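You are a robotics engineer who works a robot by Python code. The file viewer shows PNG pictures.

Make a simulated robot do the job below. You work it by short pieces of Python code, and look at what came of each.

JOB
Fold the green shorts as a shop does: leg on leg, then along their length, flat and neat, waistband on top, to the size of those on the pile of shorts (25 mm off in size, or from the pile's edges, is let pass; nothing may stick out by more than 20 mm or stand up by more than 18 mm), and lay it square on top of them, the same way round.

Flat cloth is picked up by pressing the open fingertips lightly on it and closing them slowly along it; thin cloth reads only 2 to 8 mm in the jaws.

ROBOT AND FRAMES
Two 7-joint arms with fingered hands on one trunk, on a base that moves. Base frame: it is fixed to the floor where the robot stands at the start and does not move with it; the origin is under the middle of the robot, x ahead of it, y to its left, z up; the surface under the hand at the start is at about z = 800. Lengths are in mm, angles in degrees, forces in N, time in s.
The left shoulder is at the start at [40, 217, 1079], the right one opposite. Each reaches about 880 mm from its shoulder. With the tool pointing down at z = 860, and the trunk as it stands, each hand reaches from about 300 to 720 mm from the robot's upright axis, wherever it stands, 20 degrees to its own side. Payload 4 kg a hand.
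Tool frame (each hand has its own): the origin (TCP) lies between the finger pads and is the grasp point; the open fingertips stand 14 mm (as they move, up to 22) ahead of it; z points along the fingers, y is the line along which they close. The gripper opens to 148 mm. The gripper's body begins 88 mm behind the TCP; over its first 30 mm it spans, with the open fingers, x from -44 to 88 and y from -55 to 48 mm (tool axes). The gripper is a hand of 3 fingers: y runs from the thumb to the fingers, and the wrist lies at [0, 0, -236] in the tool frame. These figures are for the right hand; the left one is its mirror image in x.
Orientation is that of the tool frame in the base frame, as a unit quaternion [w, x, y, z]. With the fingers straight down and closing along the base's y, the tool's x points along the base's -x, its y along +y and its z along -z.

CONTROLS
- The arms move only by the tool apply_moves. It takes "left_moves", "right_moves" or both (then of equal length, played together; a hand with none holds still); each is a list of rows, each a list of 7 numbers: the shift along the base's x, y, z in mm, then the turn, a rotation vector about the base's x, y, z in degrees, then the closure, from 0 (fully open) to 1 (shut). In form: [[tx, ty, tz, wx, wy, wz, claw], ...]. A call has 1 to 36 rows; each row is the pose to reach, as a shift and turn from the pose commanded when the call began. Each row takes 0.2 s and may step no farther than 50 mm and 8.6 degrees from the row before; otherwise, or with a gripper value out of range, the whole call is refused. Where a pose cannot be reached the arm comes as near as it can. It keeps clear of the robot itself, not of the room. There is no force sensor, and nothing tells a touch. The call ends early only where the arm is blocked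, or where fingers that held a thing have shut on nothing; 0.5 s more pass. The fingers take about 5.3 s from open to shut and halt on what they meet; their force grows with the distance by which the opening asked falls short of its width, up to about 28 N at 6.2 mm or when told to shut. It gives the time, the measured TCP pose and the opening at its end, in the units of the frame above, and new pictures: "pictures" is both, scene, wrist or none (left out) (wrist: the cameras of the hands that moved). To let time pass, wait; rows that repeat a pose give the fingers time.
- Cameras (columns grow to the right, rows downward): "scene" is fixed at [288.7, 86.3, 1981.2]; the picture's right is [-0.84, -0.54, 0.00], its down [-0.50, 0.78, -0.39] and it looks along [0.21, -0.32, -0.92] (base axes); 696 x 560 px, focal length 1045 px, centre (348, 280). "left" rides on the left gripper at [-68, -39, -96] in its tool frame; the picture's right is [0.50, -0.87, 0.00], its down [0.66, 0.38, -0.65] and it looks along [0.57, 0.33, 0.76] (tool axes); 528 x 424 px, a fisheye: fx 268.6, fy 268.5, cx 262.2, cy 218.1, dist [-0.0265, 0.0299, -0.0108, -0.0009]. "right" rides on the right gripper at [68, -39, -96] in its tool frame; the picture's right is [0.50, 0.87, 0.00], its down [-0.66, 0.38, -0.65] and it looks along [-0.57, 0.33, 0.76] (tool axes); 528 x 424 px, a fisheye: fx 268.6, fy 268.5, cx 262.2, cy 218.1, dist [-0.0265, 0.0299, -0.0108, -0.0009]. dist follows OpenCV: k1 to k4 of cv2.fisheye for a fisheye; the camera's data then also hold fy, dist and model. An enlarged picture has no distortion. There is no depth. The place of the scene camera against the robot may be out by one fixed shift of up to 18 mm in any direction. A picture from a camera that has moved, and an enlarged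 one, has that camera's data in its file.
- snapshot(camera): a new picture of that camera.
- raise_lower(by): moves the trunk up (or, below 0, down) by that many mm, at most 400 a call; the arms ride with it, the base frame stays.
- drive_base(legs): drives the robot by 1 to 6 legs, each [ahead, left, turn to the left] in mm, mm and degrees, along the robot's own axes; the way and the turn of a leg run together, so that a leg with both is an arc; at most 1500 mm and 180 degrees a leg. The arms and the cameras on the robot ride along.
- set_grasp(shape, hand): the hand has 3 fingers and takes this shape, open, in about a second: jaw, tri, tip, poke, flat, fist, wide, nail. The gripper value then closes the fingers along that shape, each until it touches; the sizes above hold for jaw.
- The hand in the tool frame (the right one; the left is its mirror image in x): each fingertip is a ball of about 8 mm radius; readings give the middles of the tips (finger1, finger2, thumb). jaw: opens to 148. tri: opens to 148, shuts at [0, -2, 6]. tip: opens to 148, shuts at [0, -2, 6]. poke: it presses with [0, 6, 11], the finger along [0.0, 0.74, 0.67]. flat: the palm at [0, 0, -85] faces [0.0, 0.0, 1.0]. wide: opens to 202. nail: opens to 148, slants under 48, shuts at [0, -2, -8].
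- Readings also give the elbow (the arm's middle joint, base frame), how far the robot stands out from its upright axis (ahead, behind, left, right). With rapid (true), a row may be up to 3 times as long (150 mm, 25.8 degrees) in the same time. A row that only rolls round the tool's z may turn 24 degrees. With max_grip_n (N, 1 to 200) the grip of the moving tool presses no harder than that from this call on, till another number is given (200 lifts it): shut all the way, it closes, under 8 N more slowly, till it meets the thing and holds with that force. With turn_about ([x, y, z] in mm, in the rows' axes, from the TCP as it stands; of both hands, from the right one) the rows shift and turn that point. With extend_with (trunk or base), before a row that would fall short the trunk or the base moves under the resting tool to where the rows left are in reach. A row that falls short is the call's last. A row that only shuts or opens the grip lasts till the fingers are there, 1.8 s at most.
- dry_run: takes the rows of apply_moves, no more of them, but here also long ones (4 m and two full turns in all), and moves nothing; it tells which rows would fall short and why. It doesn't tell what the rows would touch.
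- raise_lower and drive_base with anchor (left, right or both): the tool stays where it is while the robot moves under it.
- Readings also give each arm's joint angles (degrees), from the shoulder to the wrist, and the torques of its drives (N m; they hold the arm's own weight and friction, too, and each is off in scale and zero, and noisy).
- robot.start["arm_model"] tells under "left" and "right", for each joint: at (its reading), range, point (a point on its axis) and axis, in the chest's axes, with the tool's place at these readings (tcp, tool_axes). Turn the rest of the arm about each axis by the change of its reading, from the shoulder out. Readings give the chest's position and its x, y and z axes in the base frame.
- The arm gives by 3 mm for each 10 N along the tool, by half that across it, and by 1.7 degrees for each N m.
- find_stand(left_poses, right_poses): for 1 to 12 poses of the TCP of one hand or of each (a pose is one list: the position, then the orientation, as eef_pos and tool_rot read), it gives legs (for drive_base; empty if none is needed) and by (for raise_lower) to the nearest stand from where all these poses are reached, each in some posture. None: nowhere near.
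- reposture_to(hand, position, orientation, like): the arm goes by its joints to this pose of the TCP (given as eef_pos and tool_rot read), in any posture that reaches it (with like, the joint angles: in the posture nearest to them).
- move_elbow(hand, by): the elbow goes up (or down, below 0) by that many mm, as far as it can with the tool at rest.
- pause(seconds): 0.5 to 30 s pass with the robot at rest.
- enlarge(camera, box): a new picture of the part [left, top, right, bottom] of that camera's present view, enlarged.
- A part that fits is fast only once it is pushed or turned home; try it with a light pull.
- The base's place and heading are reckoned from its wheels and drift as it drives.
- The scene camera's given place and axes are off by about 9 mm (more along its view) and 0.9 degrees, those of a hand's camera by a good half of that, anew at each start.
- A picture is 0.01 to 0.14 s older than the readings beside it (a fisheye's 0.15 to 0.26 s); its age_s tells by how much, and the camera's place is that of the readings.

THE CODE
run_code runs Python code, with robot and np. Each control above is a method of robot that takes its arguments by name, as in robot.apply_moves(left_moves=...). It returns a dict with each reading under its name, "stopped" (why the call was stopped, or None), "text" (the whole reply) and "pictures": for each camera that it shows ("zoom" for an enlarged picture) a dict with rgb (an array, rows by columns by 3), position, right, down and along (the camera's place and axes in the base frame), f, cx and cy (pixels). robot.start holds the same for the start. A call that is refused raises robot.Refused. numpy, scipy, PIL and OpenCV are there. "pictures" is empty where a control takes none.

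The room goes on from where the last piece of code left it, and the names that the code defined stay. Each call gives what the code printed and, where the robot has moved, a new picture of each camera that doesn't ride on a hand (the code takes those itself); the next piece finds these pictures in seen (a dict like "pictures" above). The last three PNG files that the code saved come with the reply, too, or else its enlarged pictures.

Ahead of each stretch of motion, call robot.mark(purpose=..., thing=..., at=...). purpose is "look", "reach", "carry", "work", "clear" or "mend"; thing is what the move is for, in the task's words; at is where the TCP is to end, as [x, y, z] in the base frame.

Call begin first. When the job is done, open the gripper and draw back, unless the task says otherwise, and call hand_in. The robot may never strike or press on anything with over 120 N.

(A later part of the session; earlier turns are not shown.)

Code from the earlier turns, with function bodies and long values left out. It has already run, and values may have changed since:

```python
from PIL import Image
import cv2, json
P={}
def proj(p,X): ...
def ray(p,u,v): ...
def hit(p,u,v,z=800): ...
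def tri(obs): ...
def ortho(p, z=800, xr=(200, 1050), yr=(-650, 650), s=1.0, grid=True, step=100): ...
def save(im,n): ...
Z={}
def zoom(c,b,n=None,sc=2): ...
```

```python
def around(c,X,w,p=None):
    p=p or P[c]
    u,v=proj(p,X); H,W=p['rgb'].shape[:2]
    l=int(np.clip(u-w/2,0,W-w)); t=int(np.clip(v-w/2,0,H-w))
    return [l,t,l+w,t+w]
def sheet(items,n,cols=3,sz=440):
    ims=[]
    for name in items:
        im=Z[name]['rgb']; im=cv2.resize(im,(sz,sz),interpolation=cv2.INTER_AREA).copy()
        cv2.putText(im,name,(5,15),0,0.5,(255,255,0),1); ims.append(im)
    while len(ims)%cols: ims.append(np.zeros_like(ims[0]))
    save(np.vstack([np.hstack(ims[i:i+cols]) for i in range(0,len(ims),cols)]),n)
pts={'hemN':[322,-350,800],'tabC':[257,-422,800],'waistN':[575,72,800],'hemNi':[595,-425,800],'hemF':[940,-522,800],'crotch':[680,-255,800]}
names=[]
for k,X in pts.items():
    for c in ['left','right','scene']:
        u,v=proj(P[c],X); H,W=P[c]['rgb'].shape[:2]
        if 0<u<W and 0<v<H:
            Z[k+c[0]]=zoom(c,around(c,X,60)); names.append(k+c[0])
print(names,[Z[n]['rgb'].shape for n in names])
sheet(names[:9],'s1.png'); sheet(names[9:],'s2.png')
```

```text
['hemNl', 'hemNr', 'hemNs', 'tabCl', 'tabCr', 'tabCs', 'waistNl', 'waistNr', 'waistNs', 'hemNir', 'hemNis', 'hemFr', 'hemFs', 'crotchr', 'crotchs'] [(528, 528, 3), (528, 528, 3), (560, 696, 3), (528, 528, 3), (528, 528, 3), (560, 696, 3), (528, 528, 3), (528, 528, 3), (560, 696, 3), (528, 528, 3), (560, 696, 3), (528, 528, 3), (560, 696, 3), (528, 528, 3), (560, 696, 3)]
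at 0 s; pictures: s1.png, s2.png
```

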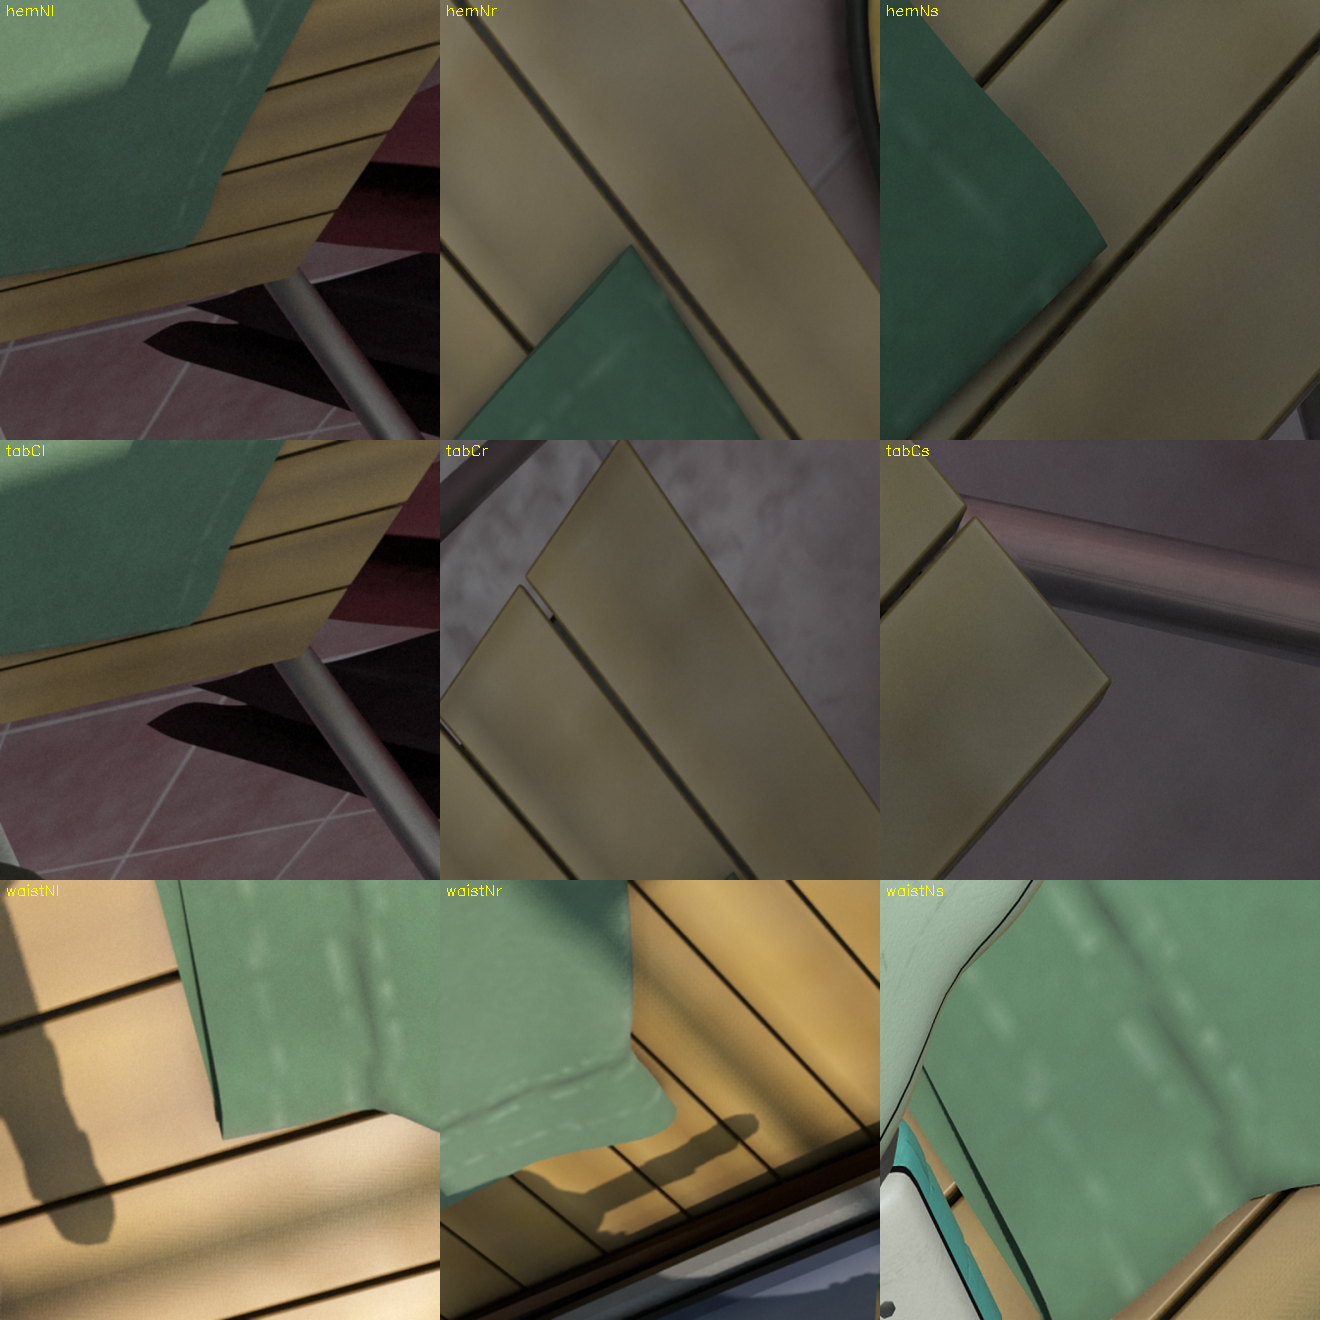

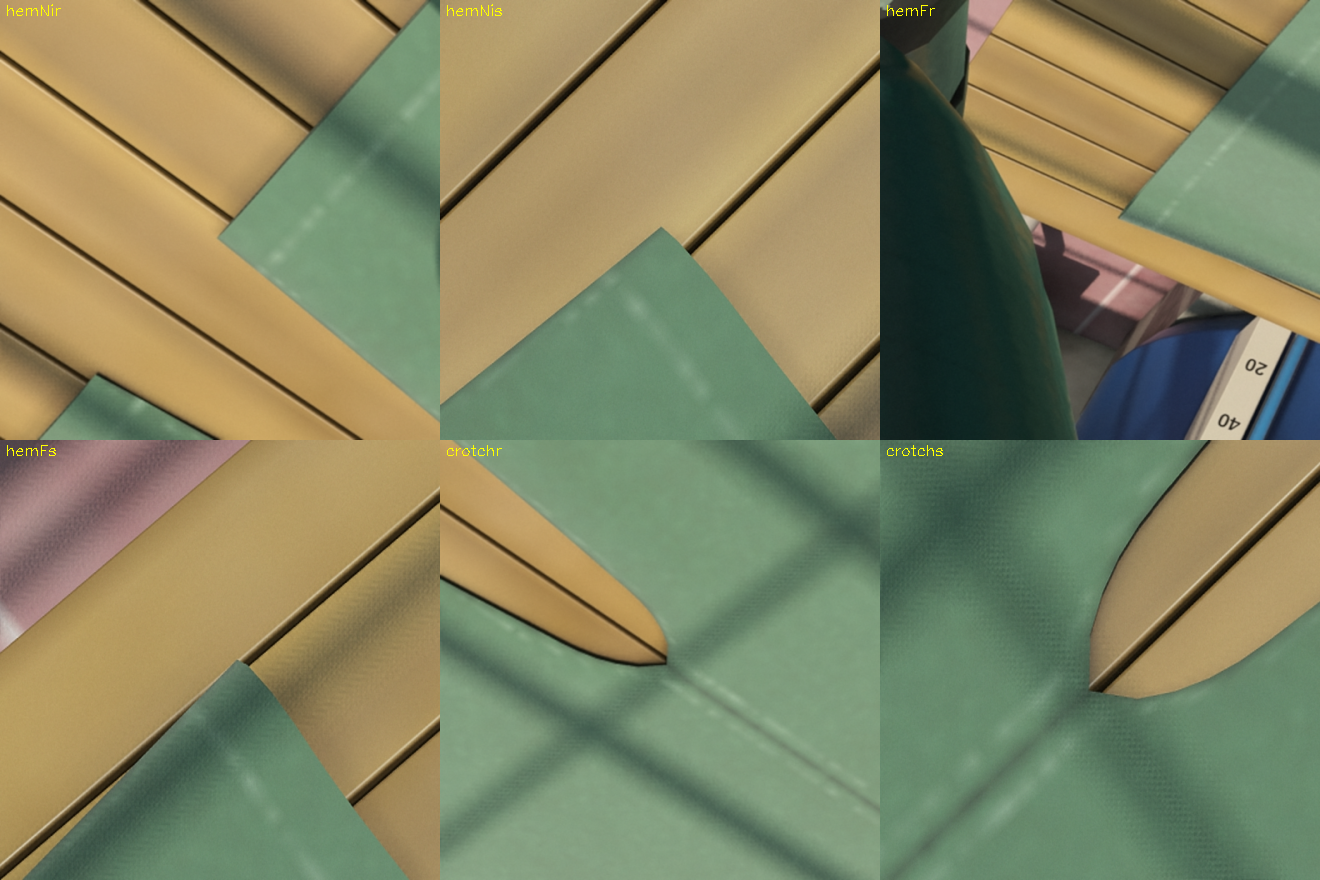

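```python
def S(name,x,y,sz=440):
    p=Z[name];H,W=p['rgb'].shape[:2]
    return (p,(x%sz)*W/sz,(y%sz)*H/sz)
O={'hemN':[S('hemNl',187,246),S('hemNr',631,245),S('hemNs',1107,245)],
'tabC':[S('tabCl',303,655),S('tabCr',622,440),S('tabCs',1110,682)],
'waistN':[S('waistNl',223,1139),S('waistNr',677,1112)],
'hemNi':[S('hemNir',218,237),S('hemNis',661,227)],
'hemF':[S('hemFr',1119,216),S('hemFs',238,660)],
'crotch':[S('crotchr',667,662),S('crotchs',1089,690)]}
np.set_printoptions(precision=1,suppress=True)
for k,o in O.items():
    print(k,tri(o),[hit(*a,z=802)[:2] for a in o])
# pile: far leg tip and others
print(tri([(Z['d'],108/2,230/2),(Z['b'],160,328)]))
print(tri([(Z['d'],130/2,338/2),(Z['b'],192,326)]))
print(tri([(Z['d'],365/2,662/2),(Z['b'],255,306)]))
zoom('right',[335,280,395,340],'f')
zoom('right',[360,245,420,305],'g')
```

```text
hemN (array([ 322.6, -353.4,  799.2]), [4.5, 2.3, 6.5]) [array([ 324.5, -356.5]), array([ 323.8, -355.6]), array([ 319.7, -346.2])]
tabC (array([ 257.3, -430. ,  790. ]), [3.7, 3.7, 6.8]) [array([ 266.4, -422.4]), array([ 260.9, -432.1]), array([ 254.5, -418.4])]
waistN (array([571.5,  75.9, 812.3]), [3.8, 3.8]) [array([573.5,  75.1]), array([575.8,  91.5])]
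hemNi (array([ 597.4, -427.7,  798.4]), [3.7, 3.7]) [array([ 598. , -430.1]), array([ 594. , -422.9])]
hemF (array([ 932.2, -519.4,  810. ]), [1.3, 1.3]) [array([ 946.3, -522.9]), array([ 936. , -522.1])]
crotch (array([ 683. , -252.5,  796.6]), [2.5, 2.5]) [array([ 680.5, -255.7]), array([ 679.2, -249.1])]
(array([819.9, 270.7, 844.5]), [7.9, 7.9])
(array([804.9, 293. , 844.3]), [12.2, 12.2])
(array([739.2, 316.5, 843.4]), [5.6, 5.6])
at 0 s; pictures: zf.png, zg.png
```

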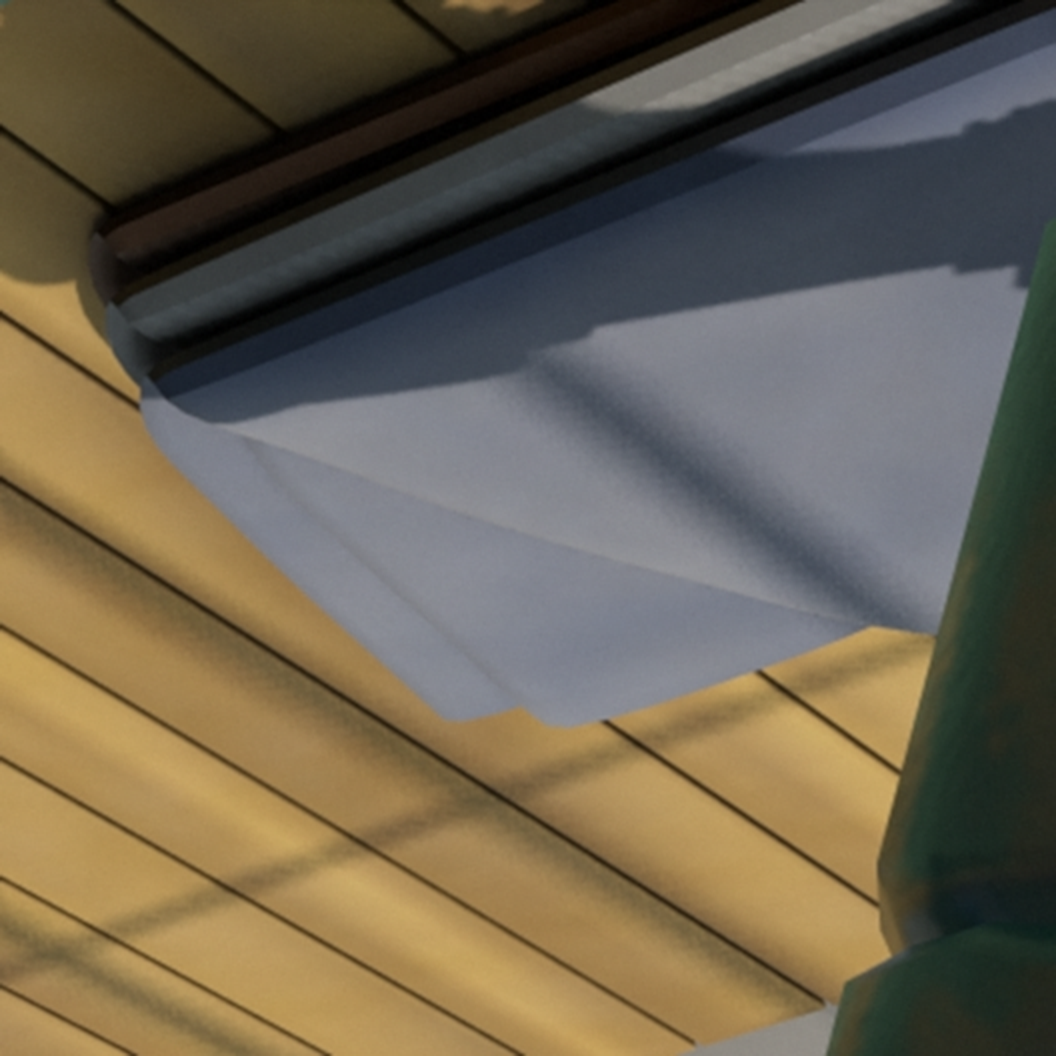

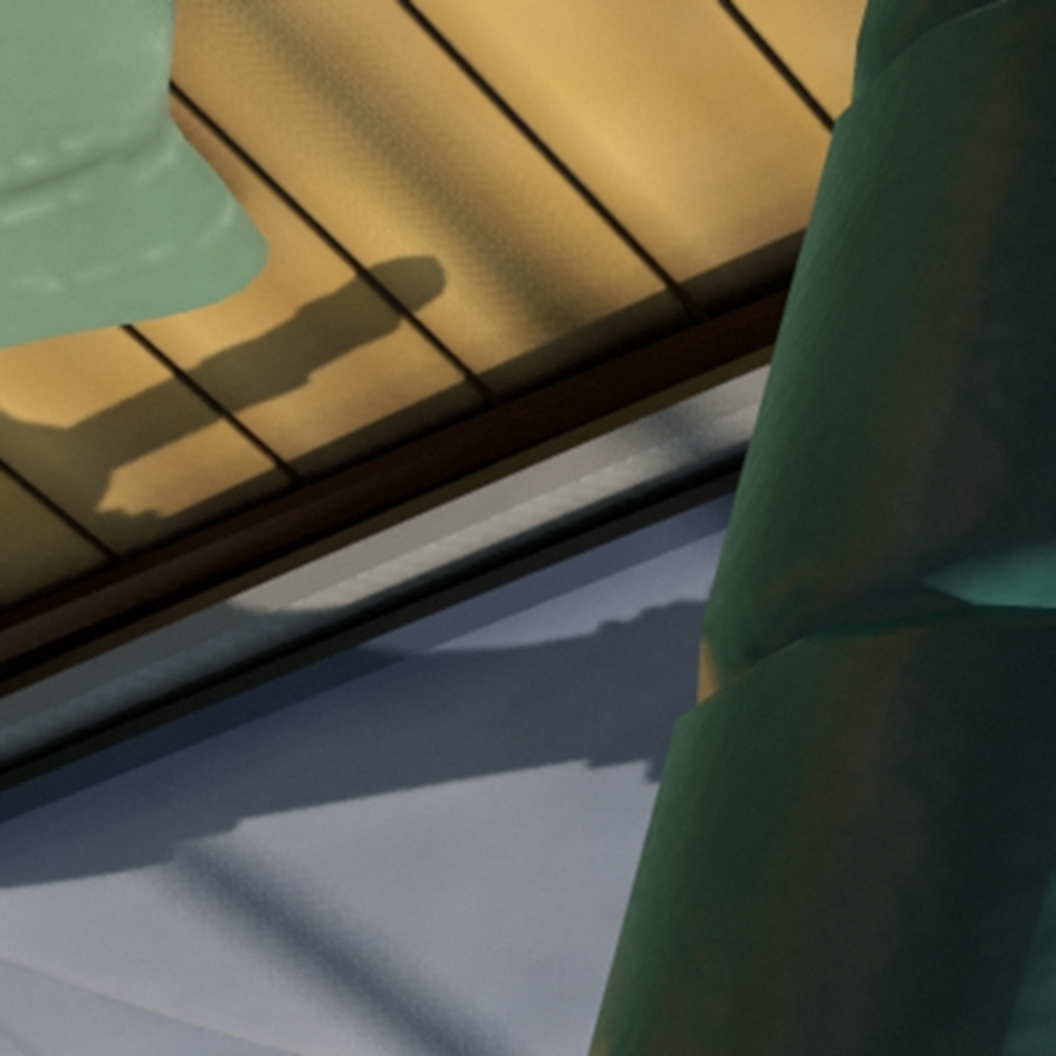

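```python
from scipy.spatial.transform import Rotation as Rot
from scipy.optimize import least_squares
TH=np.radians(-15.7)
ev=np.array([np.cos(TH),np.sin(TH),0]); eu=np.array([-np.sin(TH),np.cos(TH),0])
def UV(X): X=np.asarray(X,float); return np.array([X[:2]@eu[:2],X[:2]@ev[:2],X[2] if len(X)>2 else 0])
def XY(u,v,z): return u*eu+v*ev+np.array([0,0,z])
def hitu(p,a,b,u):
    d=ray(p,a,b); t=(u-p['position']@eu)/(d@eu); return UV(p['position']+t*d)
ps=P['scene']
foot=hit(ps,603,535,10); print('foot',UV(foot))
u0=UV(foot)[0]
for a,b in [(430,0),(500,180),(580,330),(696,348),(696,5),(550,0)]: print((a,b),hitu(ps,a,b,u0))
print('column mark',tri([(P['left'],823/2,366/2),(P['right'],849/2,152/2)]))
for k,X in {'hemN':[323,-354,800],'waistN':[573.5,75,800],'hemNi':[597,-428,800],'hemF':[938,-522,800],'crotch':[680,-253,800],'tabC':[260,-428,800]}.items(): print(k,UV(X))
def orthoT(p,z=800,ur=(-400,700),vr=(250,1150),s=1.0,grid=True,step=50):
    vs=np.arange(vr[1],vr[0],-1/s); us=np.arange(ur[1],ur[0],-1/s)
    U,V=np.meshgrid(us,vs)
    X=U[...,None]*eu+V[...,None]*ev+np.array([0,0,z])
    uv=proj(p,X).astype(np.float32)
    im=np.ascontiguousarray(cv2.remap(p['rgb'],uv[...,0],uv[...,1],cv2.INTER_CUBIC))
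    return gridT(im,ur,vr,s,step) if grid else im
def gridT(im,ur,vr,s,step=50):
    ov=im.copy()
    for x in range(int(np.ceil(vr[0]/step))*step,int(vr[1]),step):
        r=int(round((vr[1]-x)*s)); cv2.line(ov,(0,r),(im.shape[1],r),(255,255,0),1)
    for y in range(int(np.ceil(ur[0]/step))*step,int(ur[1]),step):
        c=int(round((ur[1]-y)*s)); cv2.line(ov,(c,0),(c,im.shape[0]),(255,255,0),1)
    im=cv2.addWeighted(im,0.72,ov,0.28,0)
    for x in range(int(np.ceil(vr[0]/step))*step,int(vr[1]),step):
        r=int(round((vr[1]-x)*s)); cv2.putText(im,str(x),(2,r-2),0,0.42,(255,255,255),1)
    for y in range(int(np.ceil(ur[0]/step))*step,int(ur[1]),step):
        c=int(round((ur[1]-y)*s)); cv2.putText(im,str(y),(c+2,12),0,0.42,(255,255,255),1)
    return im
a=orthoT(P['scene'],s=1.2,grid=False); b=orthoT(P['right'],s=1.2,grid=False)
m=(a.sum(-1)==0); a[m]=b[m]
save(gridT(a,(-400,700),(250,1150),1.2),'t0.png')
zoom('left',[200,250,400,424],'h')
zoom('left',[420,60,528,260],'i')
```

```text
foot [-399.9  174.8   10. ]
(430, 0) [-399.9  749.7 1020.7]
(500, 180) [-399.9  597.7  807.3]
(580, 330) [-399.9  410.2  637.3]
(696, 348) [-399.9  282.9  838.8]
(696, 5) [-399.9  465.3 1289.7]
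(550, 0) [-399.9  598.6 1167. ]
column mark (array([ 194.6, -127.3,  755. ]), [3.1, 3.1])
hemN [-253.4  406.7  800. ]
waistN [227.4 531.8 800. ]
hemNi [-250.5  690.5  800. ]
hemF [-248.7 1044.3  800. ]
crotch [-59.6 723.1 800. ]
tabC [-341.7  366.1  800. ]
at 0 s; pictures: t0.png, zh.png, zi.png
```

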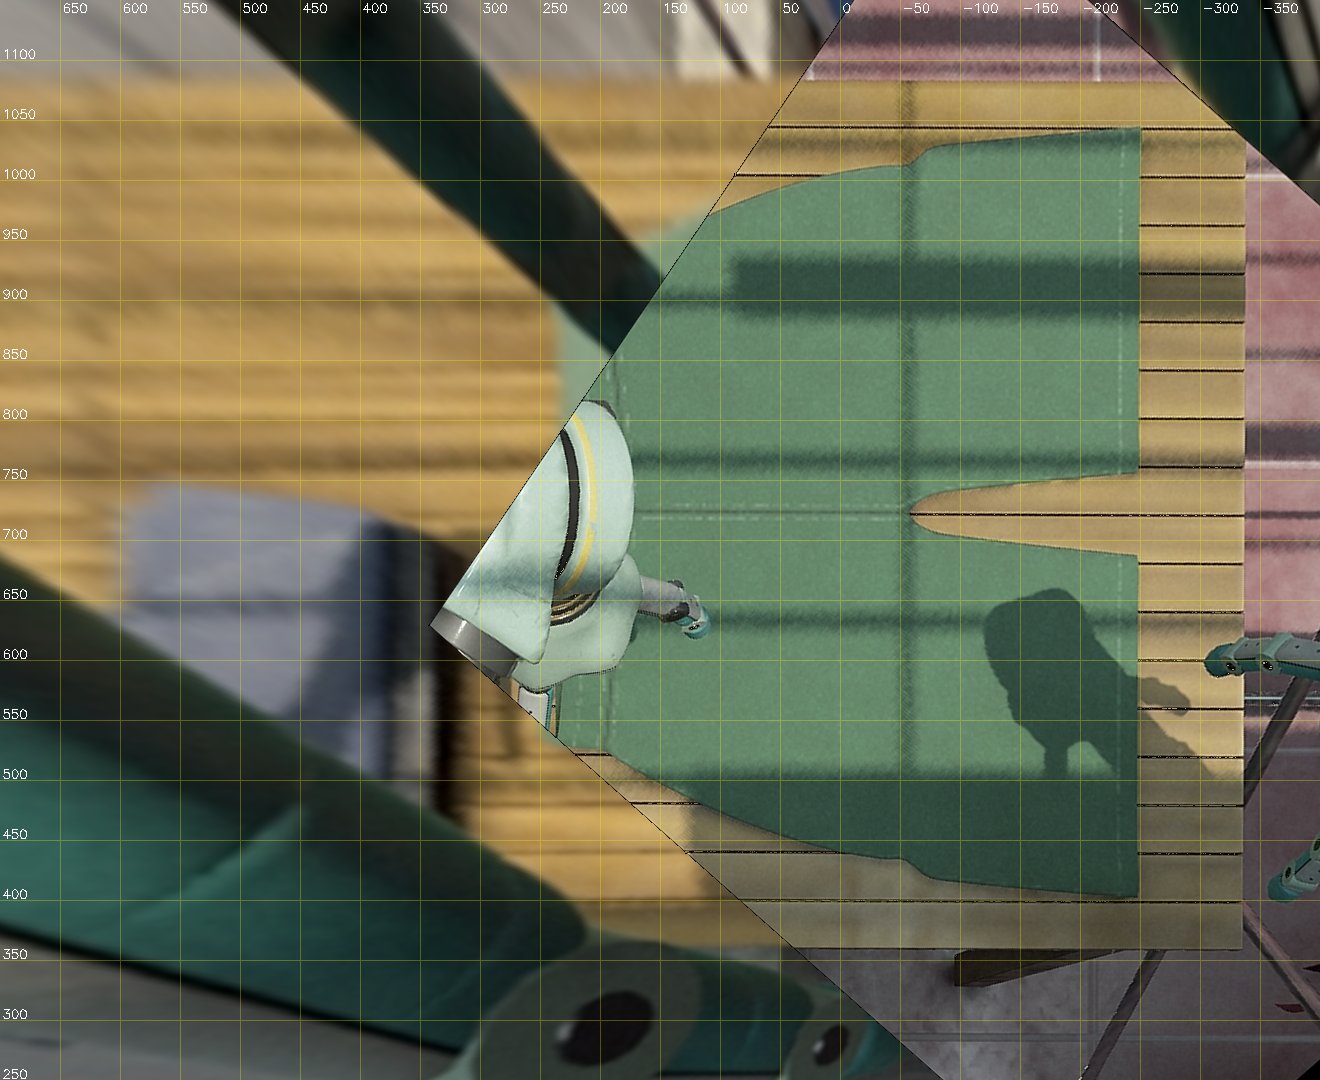

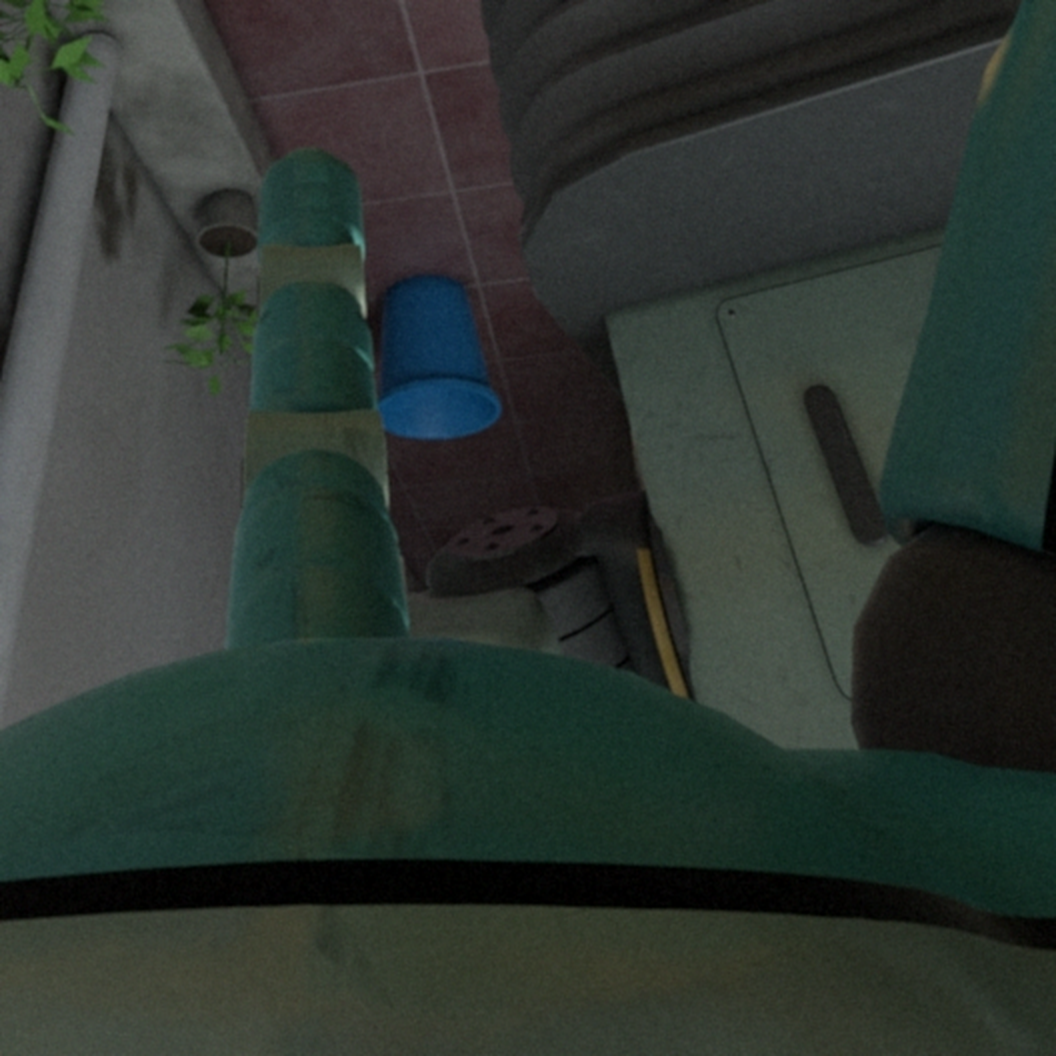

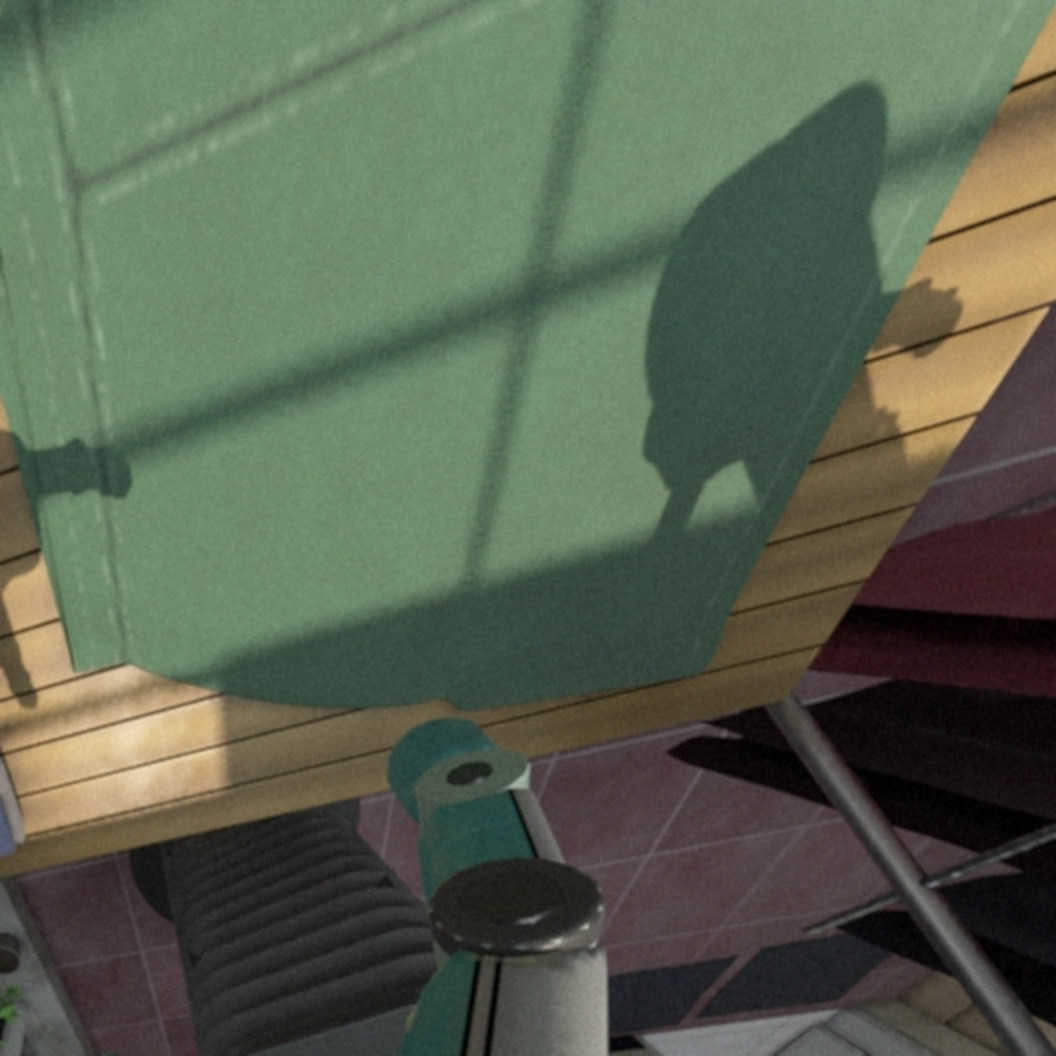

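```python
zoom('scene',[420,0,696,300],'j')
zoom('right',[0,0,240,160],'k')
zoom('left',[470,100,528,260],'l')
```

```text
at 0 s; pictures: zj.png, zk.png, zl.png
```

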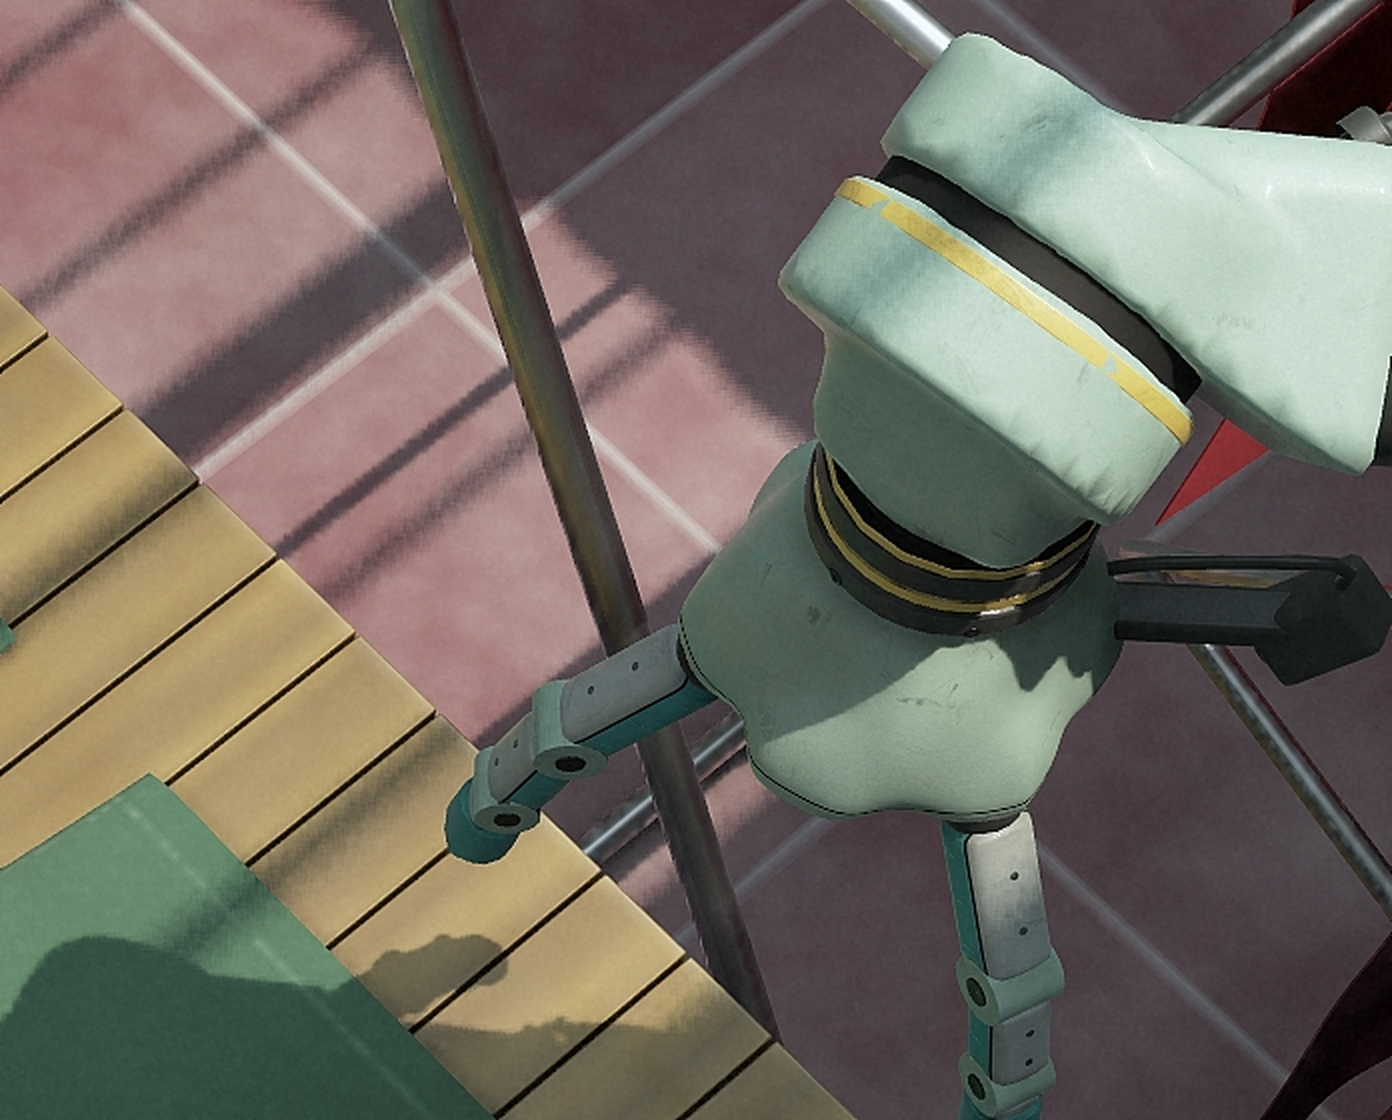

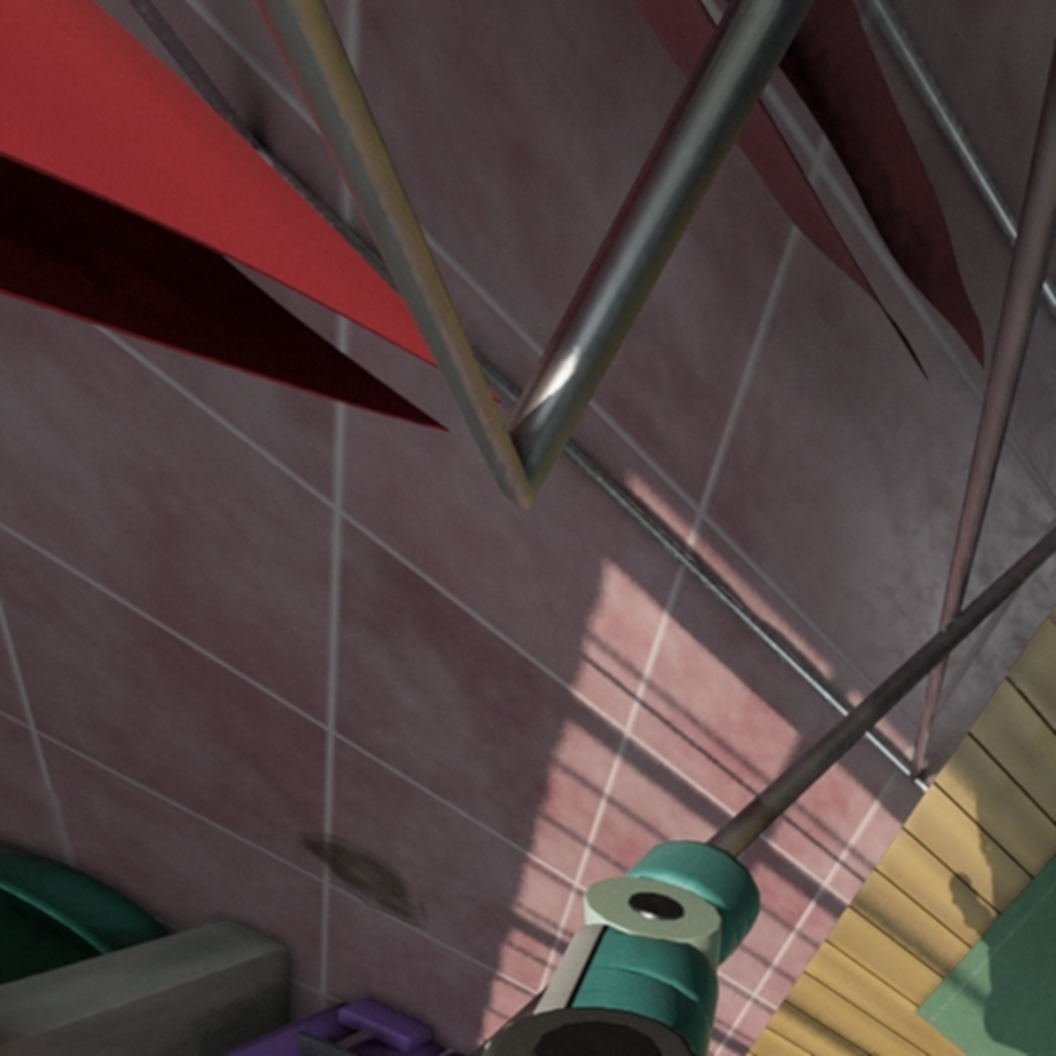

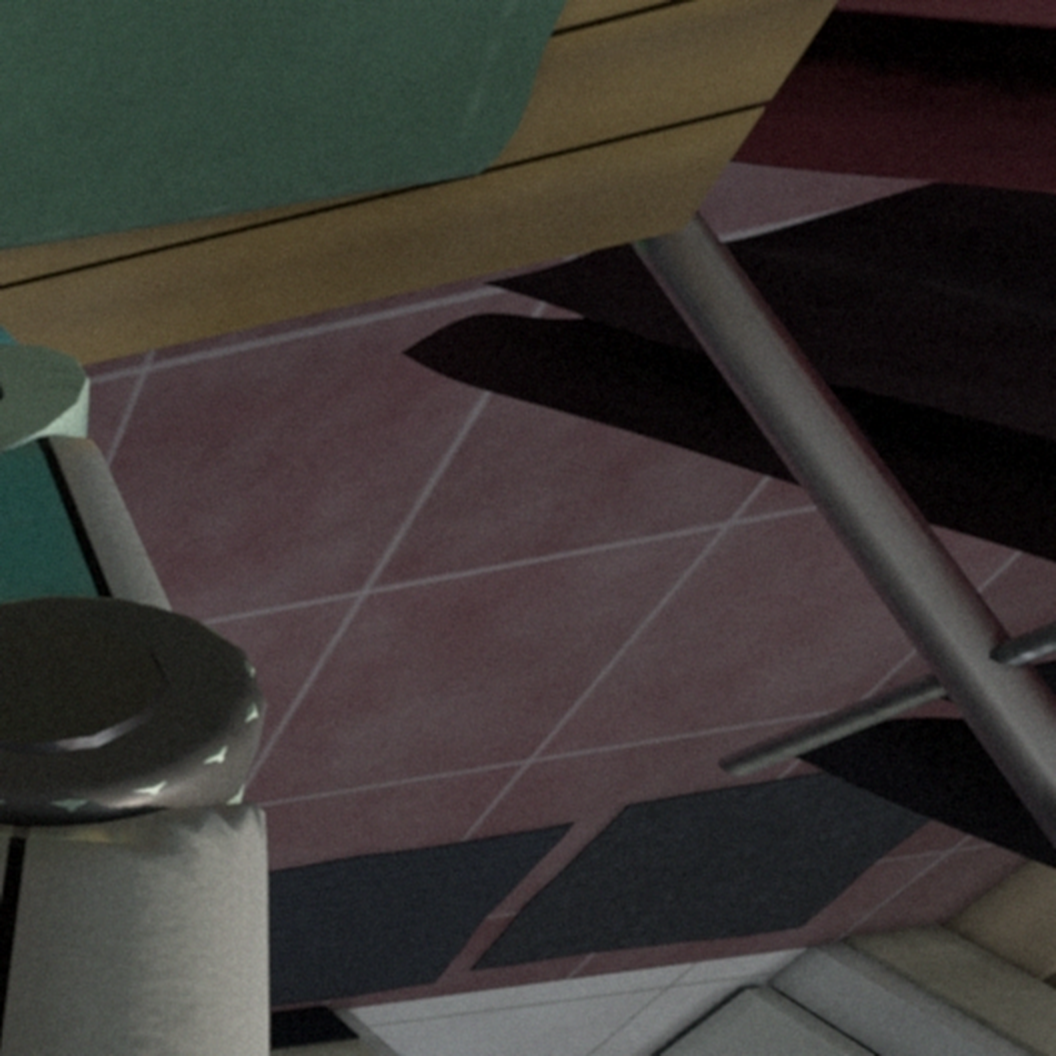

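```python
def plane(p,a,b):
    n=np.cross(ray(p,*a),ray(p,*b)); n/=np.linalg.norm(n); return n,n@p['position']
def onplane(p,a,pl):
    d=ray(p,*a); t=(pl[1]-pl[0]@p['position'])/(pl[0]@d); return UV(p['position']+t*d)
plA=plane(Z['k'],(720/2,850/2),(1050/2,545/2)); plB=plane(Z['k'],(920/2,770/2),(1050/2,120/2))
print('A',[onplane(ps,a,plA) for a in [(435,0),(500,200),(603,535)]])
print('B',[onplane(ps,a,plB) for a in [(585,331),(696,348)]])
plB2=plane(Z['l'],(665/2,230/2),(1050/2,790/2))
print('B2',[onplane(ps,a,plB2) for a in [(585,331),(696,348)]], [onplane(Z['l'],a,plane(ps,(585,331),(696,348))) for a in [(665/2,230/2),(1050/2,790/2)]])
print('V',UV(tri([(Z['k'],525/2,495/2),(Z['j'],1125/2,550/2)])[0]),tri([(Z['k'],525/2,495/2),(Z['j'],1125/2,550/2)])[1])
print('darkcloth',UV(tri([(Z['k'],928/2,380/2),(ps,640,330)])[0]),UV(tri([(Z['k'],982/2,362/2),(ps,646,361)])[0]),UV(tri([(Z['l'],404/2,353/2),(ps,646,361)])[0]))

AM=robot.start['arm_model']
def fk(h,q):
    m=AM[h]; R=np.eye(3); t=np.zeros(3); pts=[]
    for i in range(7):
        p=np.array(m['point'][i]); a=np.array(m['axis'][i]); a=a/np.linalg.norm(a)
        pts.append(R@p+t)
        Ri=Rot.from_rotvec(a*np.radians(q[i]-m['at'][i])).as_matrix()
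        t=R@(p-Ri@p)+t; R=R@Ri
    return R@np.array(m['tcp'])+t, R@np.array(m['tool_axes']).T, np.array(pts)
R0=Rot.from_quat([0,1,0,0])  # xyzw: tool down, y along +y
def toolR(yaw,tilt=None):
    r=Rot.from_euler('z',yaw,degrees=True)*R0
    if tilt is not None: r=Rot.from_rotvec(np.asarray(tilt,float),degrees=True)*r
    return r
def ik(h,pos,r,base,q0,cz=1078,w=0.02):
    bx,by,hd=base; Rb=Rot.from_euler('z',hd,degrees=True).as_matrix(); o=np.array([bx,by,cz])+Rb@np.array([4.7,-2,0])
    pl=Rb.T@(pos-o); Rl=Rb.T@r.as_matrix(); rg=np.array(AM[h]['range'])
    def f(q):
        p,R,_=fk(h,q); return np.r_[p-pl,200*Rot.from_matrix(R@Rl.T).as_rotvec(),w*(q-q0)]
    s=least_squares(f,np.clip(q0,rg[:,0]+1.1,rg[:,1]-1.1),bounds=(rg[:,0]+1,rg[:,1]-1))
    pts=fk(h,s.x)[2]@Rb.T+o
    return s.x,np.linalg.norm(s.fun[:6]),pts
def track(h,poses,q,verbose=True):
    # poses: list of (uvz, yaw, base(u,v,heading rel. base frame))
    prev=None
    for P_,yaw,b in poses:
        P_=np.array(P_,float); b=np.array(b,float)
        n=1 if prev is None else 5
        for k in range(1,n+1):
            a=k/n
            pp,yy,bb=(P_,yaw,b) if prev is None else (prev[0]+(P_-prev[0])*a,prev[1]+(yaw-prev[1])*a,prev[2]+(b-prev[2])*a)
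            B=XY(bb[0],bb[1],0)
            q,e,pts=ik(h,XY(*pp),toolR(yy),(B[0],B[1],bb[2]),q)
        prev=(P_,yaw,b)
        if verbose: print(h,P_,yaw,'err %.1f'%e,np.round(q),'elbow',np.round(UV(pts[3])))
    return q
st=robot.start
for yawR in [-60.7,59.3]:
    b1=(70,-50,-15.7); b2=(30,125,-15.7)
    track('right',[(UV(st['right_eef_pos']),0,(0,0,0)),(UV(st['right_eef_pos']),0,b1),((-230,430,815),yawR,b1),((-230,200,900),yawR,b1),((-230,450,950),yawR,b1),((-230,625,920),yawR,b2),((-230,770,820),yawR,b2)],np.array(st['right_joint angles']))
    print()
for yawL in [-30.7,89.3]:
    track('left',[(UV(st['left_eef_pos']),0,(0,0,0)),(UV(st['left_eef_pos']),0,b1),((205,553,815),yawL,b1),((205,320,860),yawL,b1),((205,450,920),yawL,b1),((205,600,900),yawL,b2),((205,650,820),yawL,b2)],np.array(st['left_joint angles']))
    print()
```

```text
A [array([-425.6,  764.7,  984.2]), array([-425.2,  604.4,  709.2]), array([-433.2,  170.1, -106.8])]
B [array([-461.2,  419.8,  501.3]), array([-469.1,  286.4,  697.9])]
B2 [array([-391.2,  401.2,  667.7]), array([-414.1,  283.6,  810. ])] [array([-403.2,  339.6,  742.3]), array([-433.1,  186.1,  927.8])]
V [-421.3  474.3 1029.7] [2.9, 2.9]
darkcloth [-559.6  374.   421.6] [-531.1  331.7  417.6] [-383.5  301.5  711.4]
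right [-255.8  454.9 1115. ] 0 err 0.0 [ -9. 134.  24. 103. -80. 108.  81.] elbow [-424.  232. 1334.]
right [-255.8  454.9 1115. ] 0 err 0.0 [-35. 146.  39.  75. -82. 111.  59.] elbow [-335.  188. 1324.]
right [-230.  430.  815.] -60.7 err 0.0 [-62. 136.  40. 104. -94.  68. 163.] elbow [-386.  245. 1191.]
right [-230.  200.  900.] -60.7 err 27.5 [ -55.  106.   64.  143. -105.  106.  168.] elbow [-490.  103. 1145.]
right [-230.  450.  950.] -60.7 err 0.0 [ -63.  132.   68.   96. -106.  105.  145.] elbow [-401.  229. 1191.]
right [-230.  625.  920.] -60.7 err 0.0 [ -65.  136.   66.   99. -103.   98.  155.] elbow [-422.  425. 1188.]
right [-230.  770.  820.] -60.7 err 63.2 [-65. 146.  40.  82. -78.  57. 152.] elbow [-375.  459. 1192.]

right [-255.8  454.9 1115. ] 0 err 0.0 [ -9. 134.  24. 103. -80. 108.  81.] elbow [-424.  232. 1334.]
right [-255.8  454.9 1115. ] 0 err 0.0 [-35. 146.  39.  75. -82. 111.  59.] elbow [-335.  188. 1324.]
right [-230.  430.  815.] 59.3 err 0.0 [-63. 135.  42. 104. -95.  70.  43.] elbow [-389.  244. 1186.]
right [-230.  200.  900.] 59.3 err 27.5 [-34. 112.  38. 143. -98.  92.  51.] elbow [-478.   95. 1196.]
right [-230.  450.  950.] 59.3 err 0.0 [-50. 137.  46.  96. -89.  89.  27.] elbow [-378.  221. 1245.]
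right [-230.  625.  920.] 59.3 err 0.0 [-55. 141.  49.  99. -89.  84.  36.] elbow [-401.  419. 1235.]
right [-230.  770.  820.] 59.3 err 63.1 [-65. 146.  40.  82. -78.  57.  32.] elbow [-375.  459. 1192.]

left [ 202.5  512.6 1113.2] 0 err 0.0 [ 124.    8. -106.   56. -100.  126.  -87.] elbow [ 321.  269. 1280.]
left [ 202.5  512.6 1113.2] 0 err 0.0 [ 125.   15. -109.   58. -102.  127.  -79.] elbow [ 356.  290. 1278.]
left [205. 553. 815.] -30.7 err 0.0 [  95.   20. -106.   68. -108.   94.  -87.] elbow [ 383.  343. 1101.]
left [205. 320. 860.] -30.7 err 0.0 [ 101.   37. -100.  129. -115.   98.  -44.] elbow [ 481.  296. 1133.]
left [205. 450. 920.] -30.7 err 0.0 [ 107.   30. -102.   98. -108.  103.  -72.] elbow [ 445.  307. 1172.]
left [205. 600. 900.] -30.7 err 0.0 [ 106.   38. -103.  106. -109.  101.  -70.] elbow [ 446.  462. 1159.]
left [205. 650. 820.] -30.7 err 0.0 [  97.   33. -106.   94. -113.   93.  -74.] elbow [ 423.  485. 1110.]

left [ 202.5  512.6 1113.2] 0 err 0.0 [ 124.    8. -106.   56. -100.  126.  -87.] elbow [ 321.  269. 1280.]
left [ 202.5  512.6 1113.2] 0 err 0.0 [ 125.   15. -109.   58. -102.  127.  -79.] elbow [ 356.  290. 1278.]
left [205. 553. 815.] 89.3 err 0.0 [  90.   21.  -96.   68. -119.  102.   31.] elbow [ 387.  343. 1077.]
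left [205. 320. 860.] 89.3 err 0.0 [  92.   37.  -89.  129. -123.  110.   71.] elbow [ 484.  299. 1091.]
left [205. 450. 920.] 89.3 err 0.0 [ 101.   31.  -92.   98. -117.  113.   45.] elbow [ 448.  313. 1140.]
left [205. 600. 900.] 89.3 err 0.0 [  99.   39.  -92.  106. -118.  111.   46.] elbow [ 450.  466. 1126.]
left [205. 650. 820.] 89.3 err 0.0 [  90.   34.  -95.   94. -122.  103.   42.] elbow [ 428.  483. 1079.]
at 0 s; pictures: none, as the robot has not moved
```

```python
qR=np.array([-55,141,49,99,-89,84,36.])
for cz in [1078,1000,930]:
  for hd,v0 in [(-15.7,130),(-5,120),(5,110)]:
    for u0 in [0,70,140]:
        B=XY(u0,v0,0); best=None
        for v in range(660,860,20):
            q,e,pts=ik('right',XY(-230,v,820),toolR(59.3),(B[0],B[1],hd),qR,cz=cz)
            if e<1: best=(v,np.round(q),np.round(UV(pts[3])))
            else: break
        print(cz,hd,u0,best)
```

```text
1078 -15.7 0 None
1078 -15.7 70 (680, array([-65., 145.,  38.,  85., -81.,  68.,  29.]), array([-340.,  461., 1191.]))
1078 -15.7 140 (700, array([-65., 144.,  31.,  74., -72.,  68.,  13.]), array([-278.,  458., 1187.]))
1078 -5 0 (740, array([-65., 145.,  34.,  78., -75.,  68.,  30.]), array([-343.,  522., 1189.]))
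1078 -5 70 (760, array([-65., 144.,  26.,  68., -66.,  69.,  14.]), array([-285.,  518., 1184.]))
1078 -5 140 (760, array([-65., 140.,  21.,  62., -62.,  70.,   2.]), array([-239.,  508., 1176.]))
1078 5 0 (800, array([-65., 140.,  24.,  65., -65.,  70.,  17.]), array([-301.,  559., 1178.]))
1078 5 70 (800, array([-65., 134.,  25.,  61., -68.,  74.,   9.]), array([-271.,  547., 1166.]))
1078 5 140 (800, array([-65., 131.,  17.,  53., -60.,  75.,  -5.]), array([-216.,  541., 1159.]))
1000 -15.7 0 (660, array([-61., 146.,  52.,  92., -89.,  83.,  37.]), array([-401.,  456., 1139.]))
1000 -15.7 70 (700, array([-63., 144.,  48.,  79., -87.,  86.,  20.]), array([-342.,  454., 1127.]))
1000 -15.7 140 (720, array([-65., 142.,  46.,  66., -86.,  89.,   5.]), array([-284.,  452., 1113.]))
1000 -5 0 (760, array([-64., 143.,  47.,  70., -86.,  88.,  21.]), array([-351.,  516., 1118.]))
1000 -5 70 (780, array([-65., 141.,  43.,  59., -83.,  90.,   7.]), array([-294.,  513., 1108.]))
1000 -5 140 (780, array([-65., 138.,  38.,  52., -81.,  92.,  -4.]), array([-244.,  505., 1101.]))
1000 5 0 (820, array([-65., 138.,  41.,  55., -83.,  92.,   9.]), array([-308.,  556., 1103.]))
1000 5 70 (840, array([-65., 145.,   8.,  39., -48.,  88., -13.]), array([-209.,  565., 1104.]))
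1000 5 140 (820, array([-65., 132.,  31.,  41., -77.,  95., -13.]), array([-209.,  543., 1087.]))
930 -15.7 0 (680, array([-62., 146.,  65.,  83., -98., 102.,  26.]), array([-399.,  457., 1069.]))
930 -15.7 70 (720, array([-63., 146.,  59.,  68., -96., 103.,   9.]), array([-330.,  459., 1064.]))
930 -15.7 140 (740, array([-64., 146.,  54.,  53., -94., 105.,  -7.]), array([-261.,  462., 1055.]))
930 -5 0 (780, array([-64., 146.,  55.,  58., -94., 105.,   9.]), array([-332.,  520., 1058.]))
930 -5 70 (800, array([-65., 146.,  48.,  44., -90., 106.,  -7.]), array([-264.,  523., 1049.]))
930 -5 140 (800, array([-65., 145.,  36.,  33., -81., 107., -21.]), array([-201.,  522., 1042.]))
930 5 0 (840, array([-65., 144.,  42.,  37., -87., 107.,  -6.]), array([-270.,  564., 1044.]))
930 5 70 (840, array([-65., 142.,  34.,  30., -82., 109., -18.]), array([-219.,  561., 1036.]))
930 5 140 (820, array([-62., 134.,  38.,  33., -89., 110., -22.]), array([-197.,  543., 1035.]))
at 0 s; pictures: none, as the robot has not moved
```

```python
LAST=robot.start
def Q2R(q): return Rot.from_quat([q[1],q[2],q[3],q[0]])
def R2Q(r): x,y,z,w=r.as_quat(); return [w,x,y,z]
CMD={}
def sync(r,hands=('left','right')):
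    for h in hands:
        c=CMD[h][2] if h in CMD else 0.0
        CMD[h]=[np.array(r[h+'_eef_pos'],float),Q2R(r[h+'_tool_rot']),c]
def show(r):
    global LAST; LAST=r
    print('t',r['time'],'stopped',r['stopped'],'base',r['robot x, y, heading'],'chest z',r['chest position'][2])
    for h in ('left','right'):
        p=np.array(r[h+'_eef_pos']); R=Q2R(r[h+'_tool_rot'])
        print(h,'uvz',UV(p),'d',p-CMD[h][0],'rot err %.1f'%np.degrees((R*CMD[h][1].inv()).magnitude()),'w',r[h+'_gripper_width'],'tips',r[h+'_fingertips'],'\n   q',r[h+'_joint angles'],'elbow',UV(r[h+'_elbow']),'tq',r[h+'_joint torques'])
def leg_to(u,v,hd):
    bx,by,h0=LAST['robot x, y, heading']; d=XY(u,v,0)[:2]-np.array([bx,by]); th=np.radians(hd-h0)
    a=np.radians(h0)+th/2; s=np.sinc(th/2/np.pi)
    return [float((d[0]*np.cos(a)+d[1]*np.sin(a))/s),float((-d[0]*np.sin(a)+d[1]*np.cos(a))/s),float(hd-h0)]
sync(robot.start)
lg=leg_to(65,-80,-15.7); print(lg)
robot.mark(purpose='reach',thing='green shorts, near hem corner and near waistband corner',at=[float(x) for x in XY(-226,434,815)])
r=robot.drive_base(legs=[lg]); sync(r); show(r); print(r['text'])
print({k:v for k,v in r['pictures']['scene'].items() if k!='rgb'})
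```

```text
[-69.83941403424566, 75.31726039170908, -16.0]
t 2.3 stopped None base [-57.9, 83.5, -15.8] chest z 1077.8
left uvz [ 118.   469.2 1113.3] d [0. 0. 0.] rot err 0.0 w 147.9 tips [[-70.8, 40.8, 6.4], [71.2, 40.9, 6.3], [0.0, -82.5, 6.1]] 
   q [125.2, 8.2, -105.6, 57.6, -100.0, 125.7, -86.6] elbow [ 303.3  265.9 1283. ] tq [18.08, 2.95, 5.36, -1.7, 0.07, -0.12, 0.06]
right uvz [-306.4  287.2 1114.9] d [0. 0. 0.] rot err 0.0 w 147.9 tips [[71.0, 40.8, 6.5], [-70.9, 41.2, 5.4], [-0.1, -81.3, 6.4]] 
   q [-8.2, 133.9, 23.8, 103.4, -80.0, 108.7, 81.1] elbow [-407.   23. 1334.] tq [7.13, 9.36, 4.22, -2.58, -0.03, 0.07, -0.07]
time: 2.3
left_eef_pos: [483.6, -13.4, 1113.3]
left_tool_rot: [0.0, 0.139, 0.99, 0.002]
left_gripper_width: 147.9
left_shape: jaw
left_fingertips: [[-70.8, 40.8, 6.4], [71.2, 40.9, 6.3], [0.0, -82.5, 6.1]]
left_joint angles: [125.2, 8.2, -105.6, 57.6, -100.0, 125.7, -86.6]
left_joint torques: [18.08, 2.95, 5.36, -1.7, 0.07, -0.12, 0.06]
left_elbow: [338.0, 220.0, 1283.0]
right_eef_pos: [193.6, -372.7, 1114.9]
right_tool_rot: [-0.001, 0.138, 0.99, 0.003]
right_gripper_width: 147.9
right_shape: jaw
right_fingertips: [[71.0, 40.8, 6.5], [-70.9, 41.2, 5.4], [-0.1, -81.3, 6.4]]
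right_joint angles: [-8.2, 133.9, 23.8, 103.4, -80.0, 108.7, 81.1]
right_joint torques: [7.13, 9.36, 4.22, -2.58, -0.03, 0.07, -0.07]
right_elbow: [-88.0, -398.0, 1334.0]
trunk travel left (down, up): [-248.0, 257.0]
robot x, y, heading: [-57.9, 83.5, -15.8]
stands out: [640.0, 280.0, 320.0, 550.0]
chest position: [-55.1, 81.2, 1077.8]
chest axes: [[0.9611, -0.2761, -0.0037], [0.2761, 0.9611, 0.0014], [0.0032, -0.0024, 1.0]]
{'position': array([ 288.7,   86.3, 1981.2]), 'right': array([-0.8, -0.5,  0. ]), 'down': array([-0.5,  0.8, -0.4]), 'along': array([ 0.2, -0.3, -0.9]), 'f': 1045.0, 'cx': 348.0, 'cy': 280.0, 'age_s': 0.047}
at 2 s; pictures: scene
```

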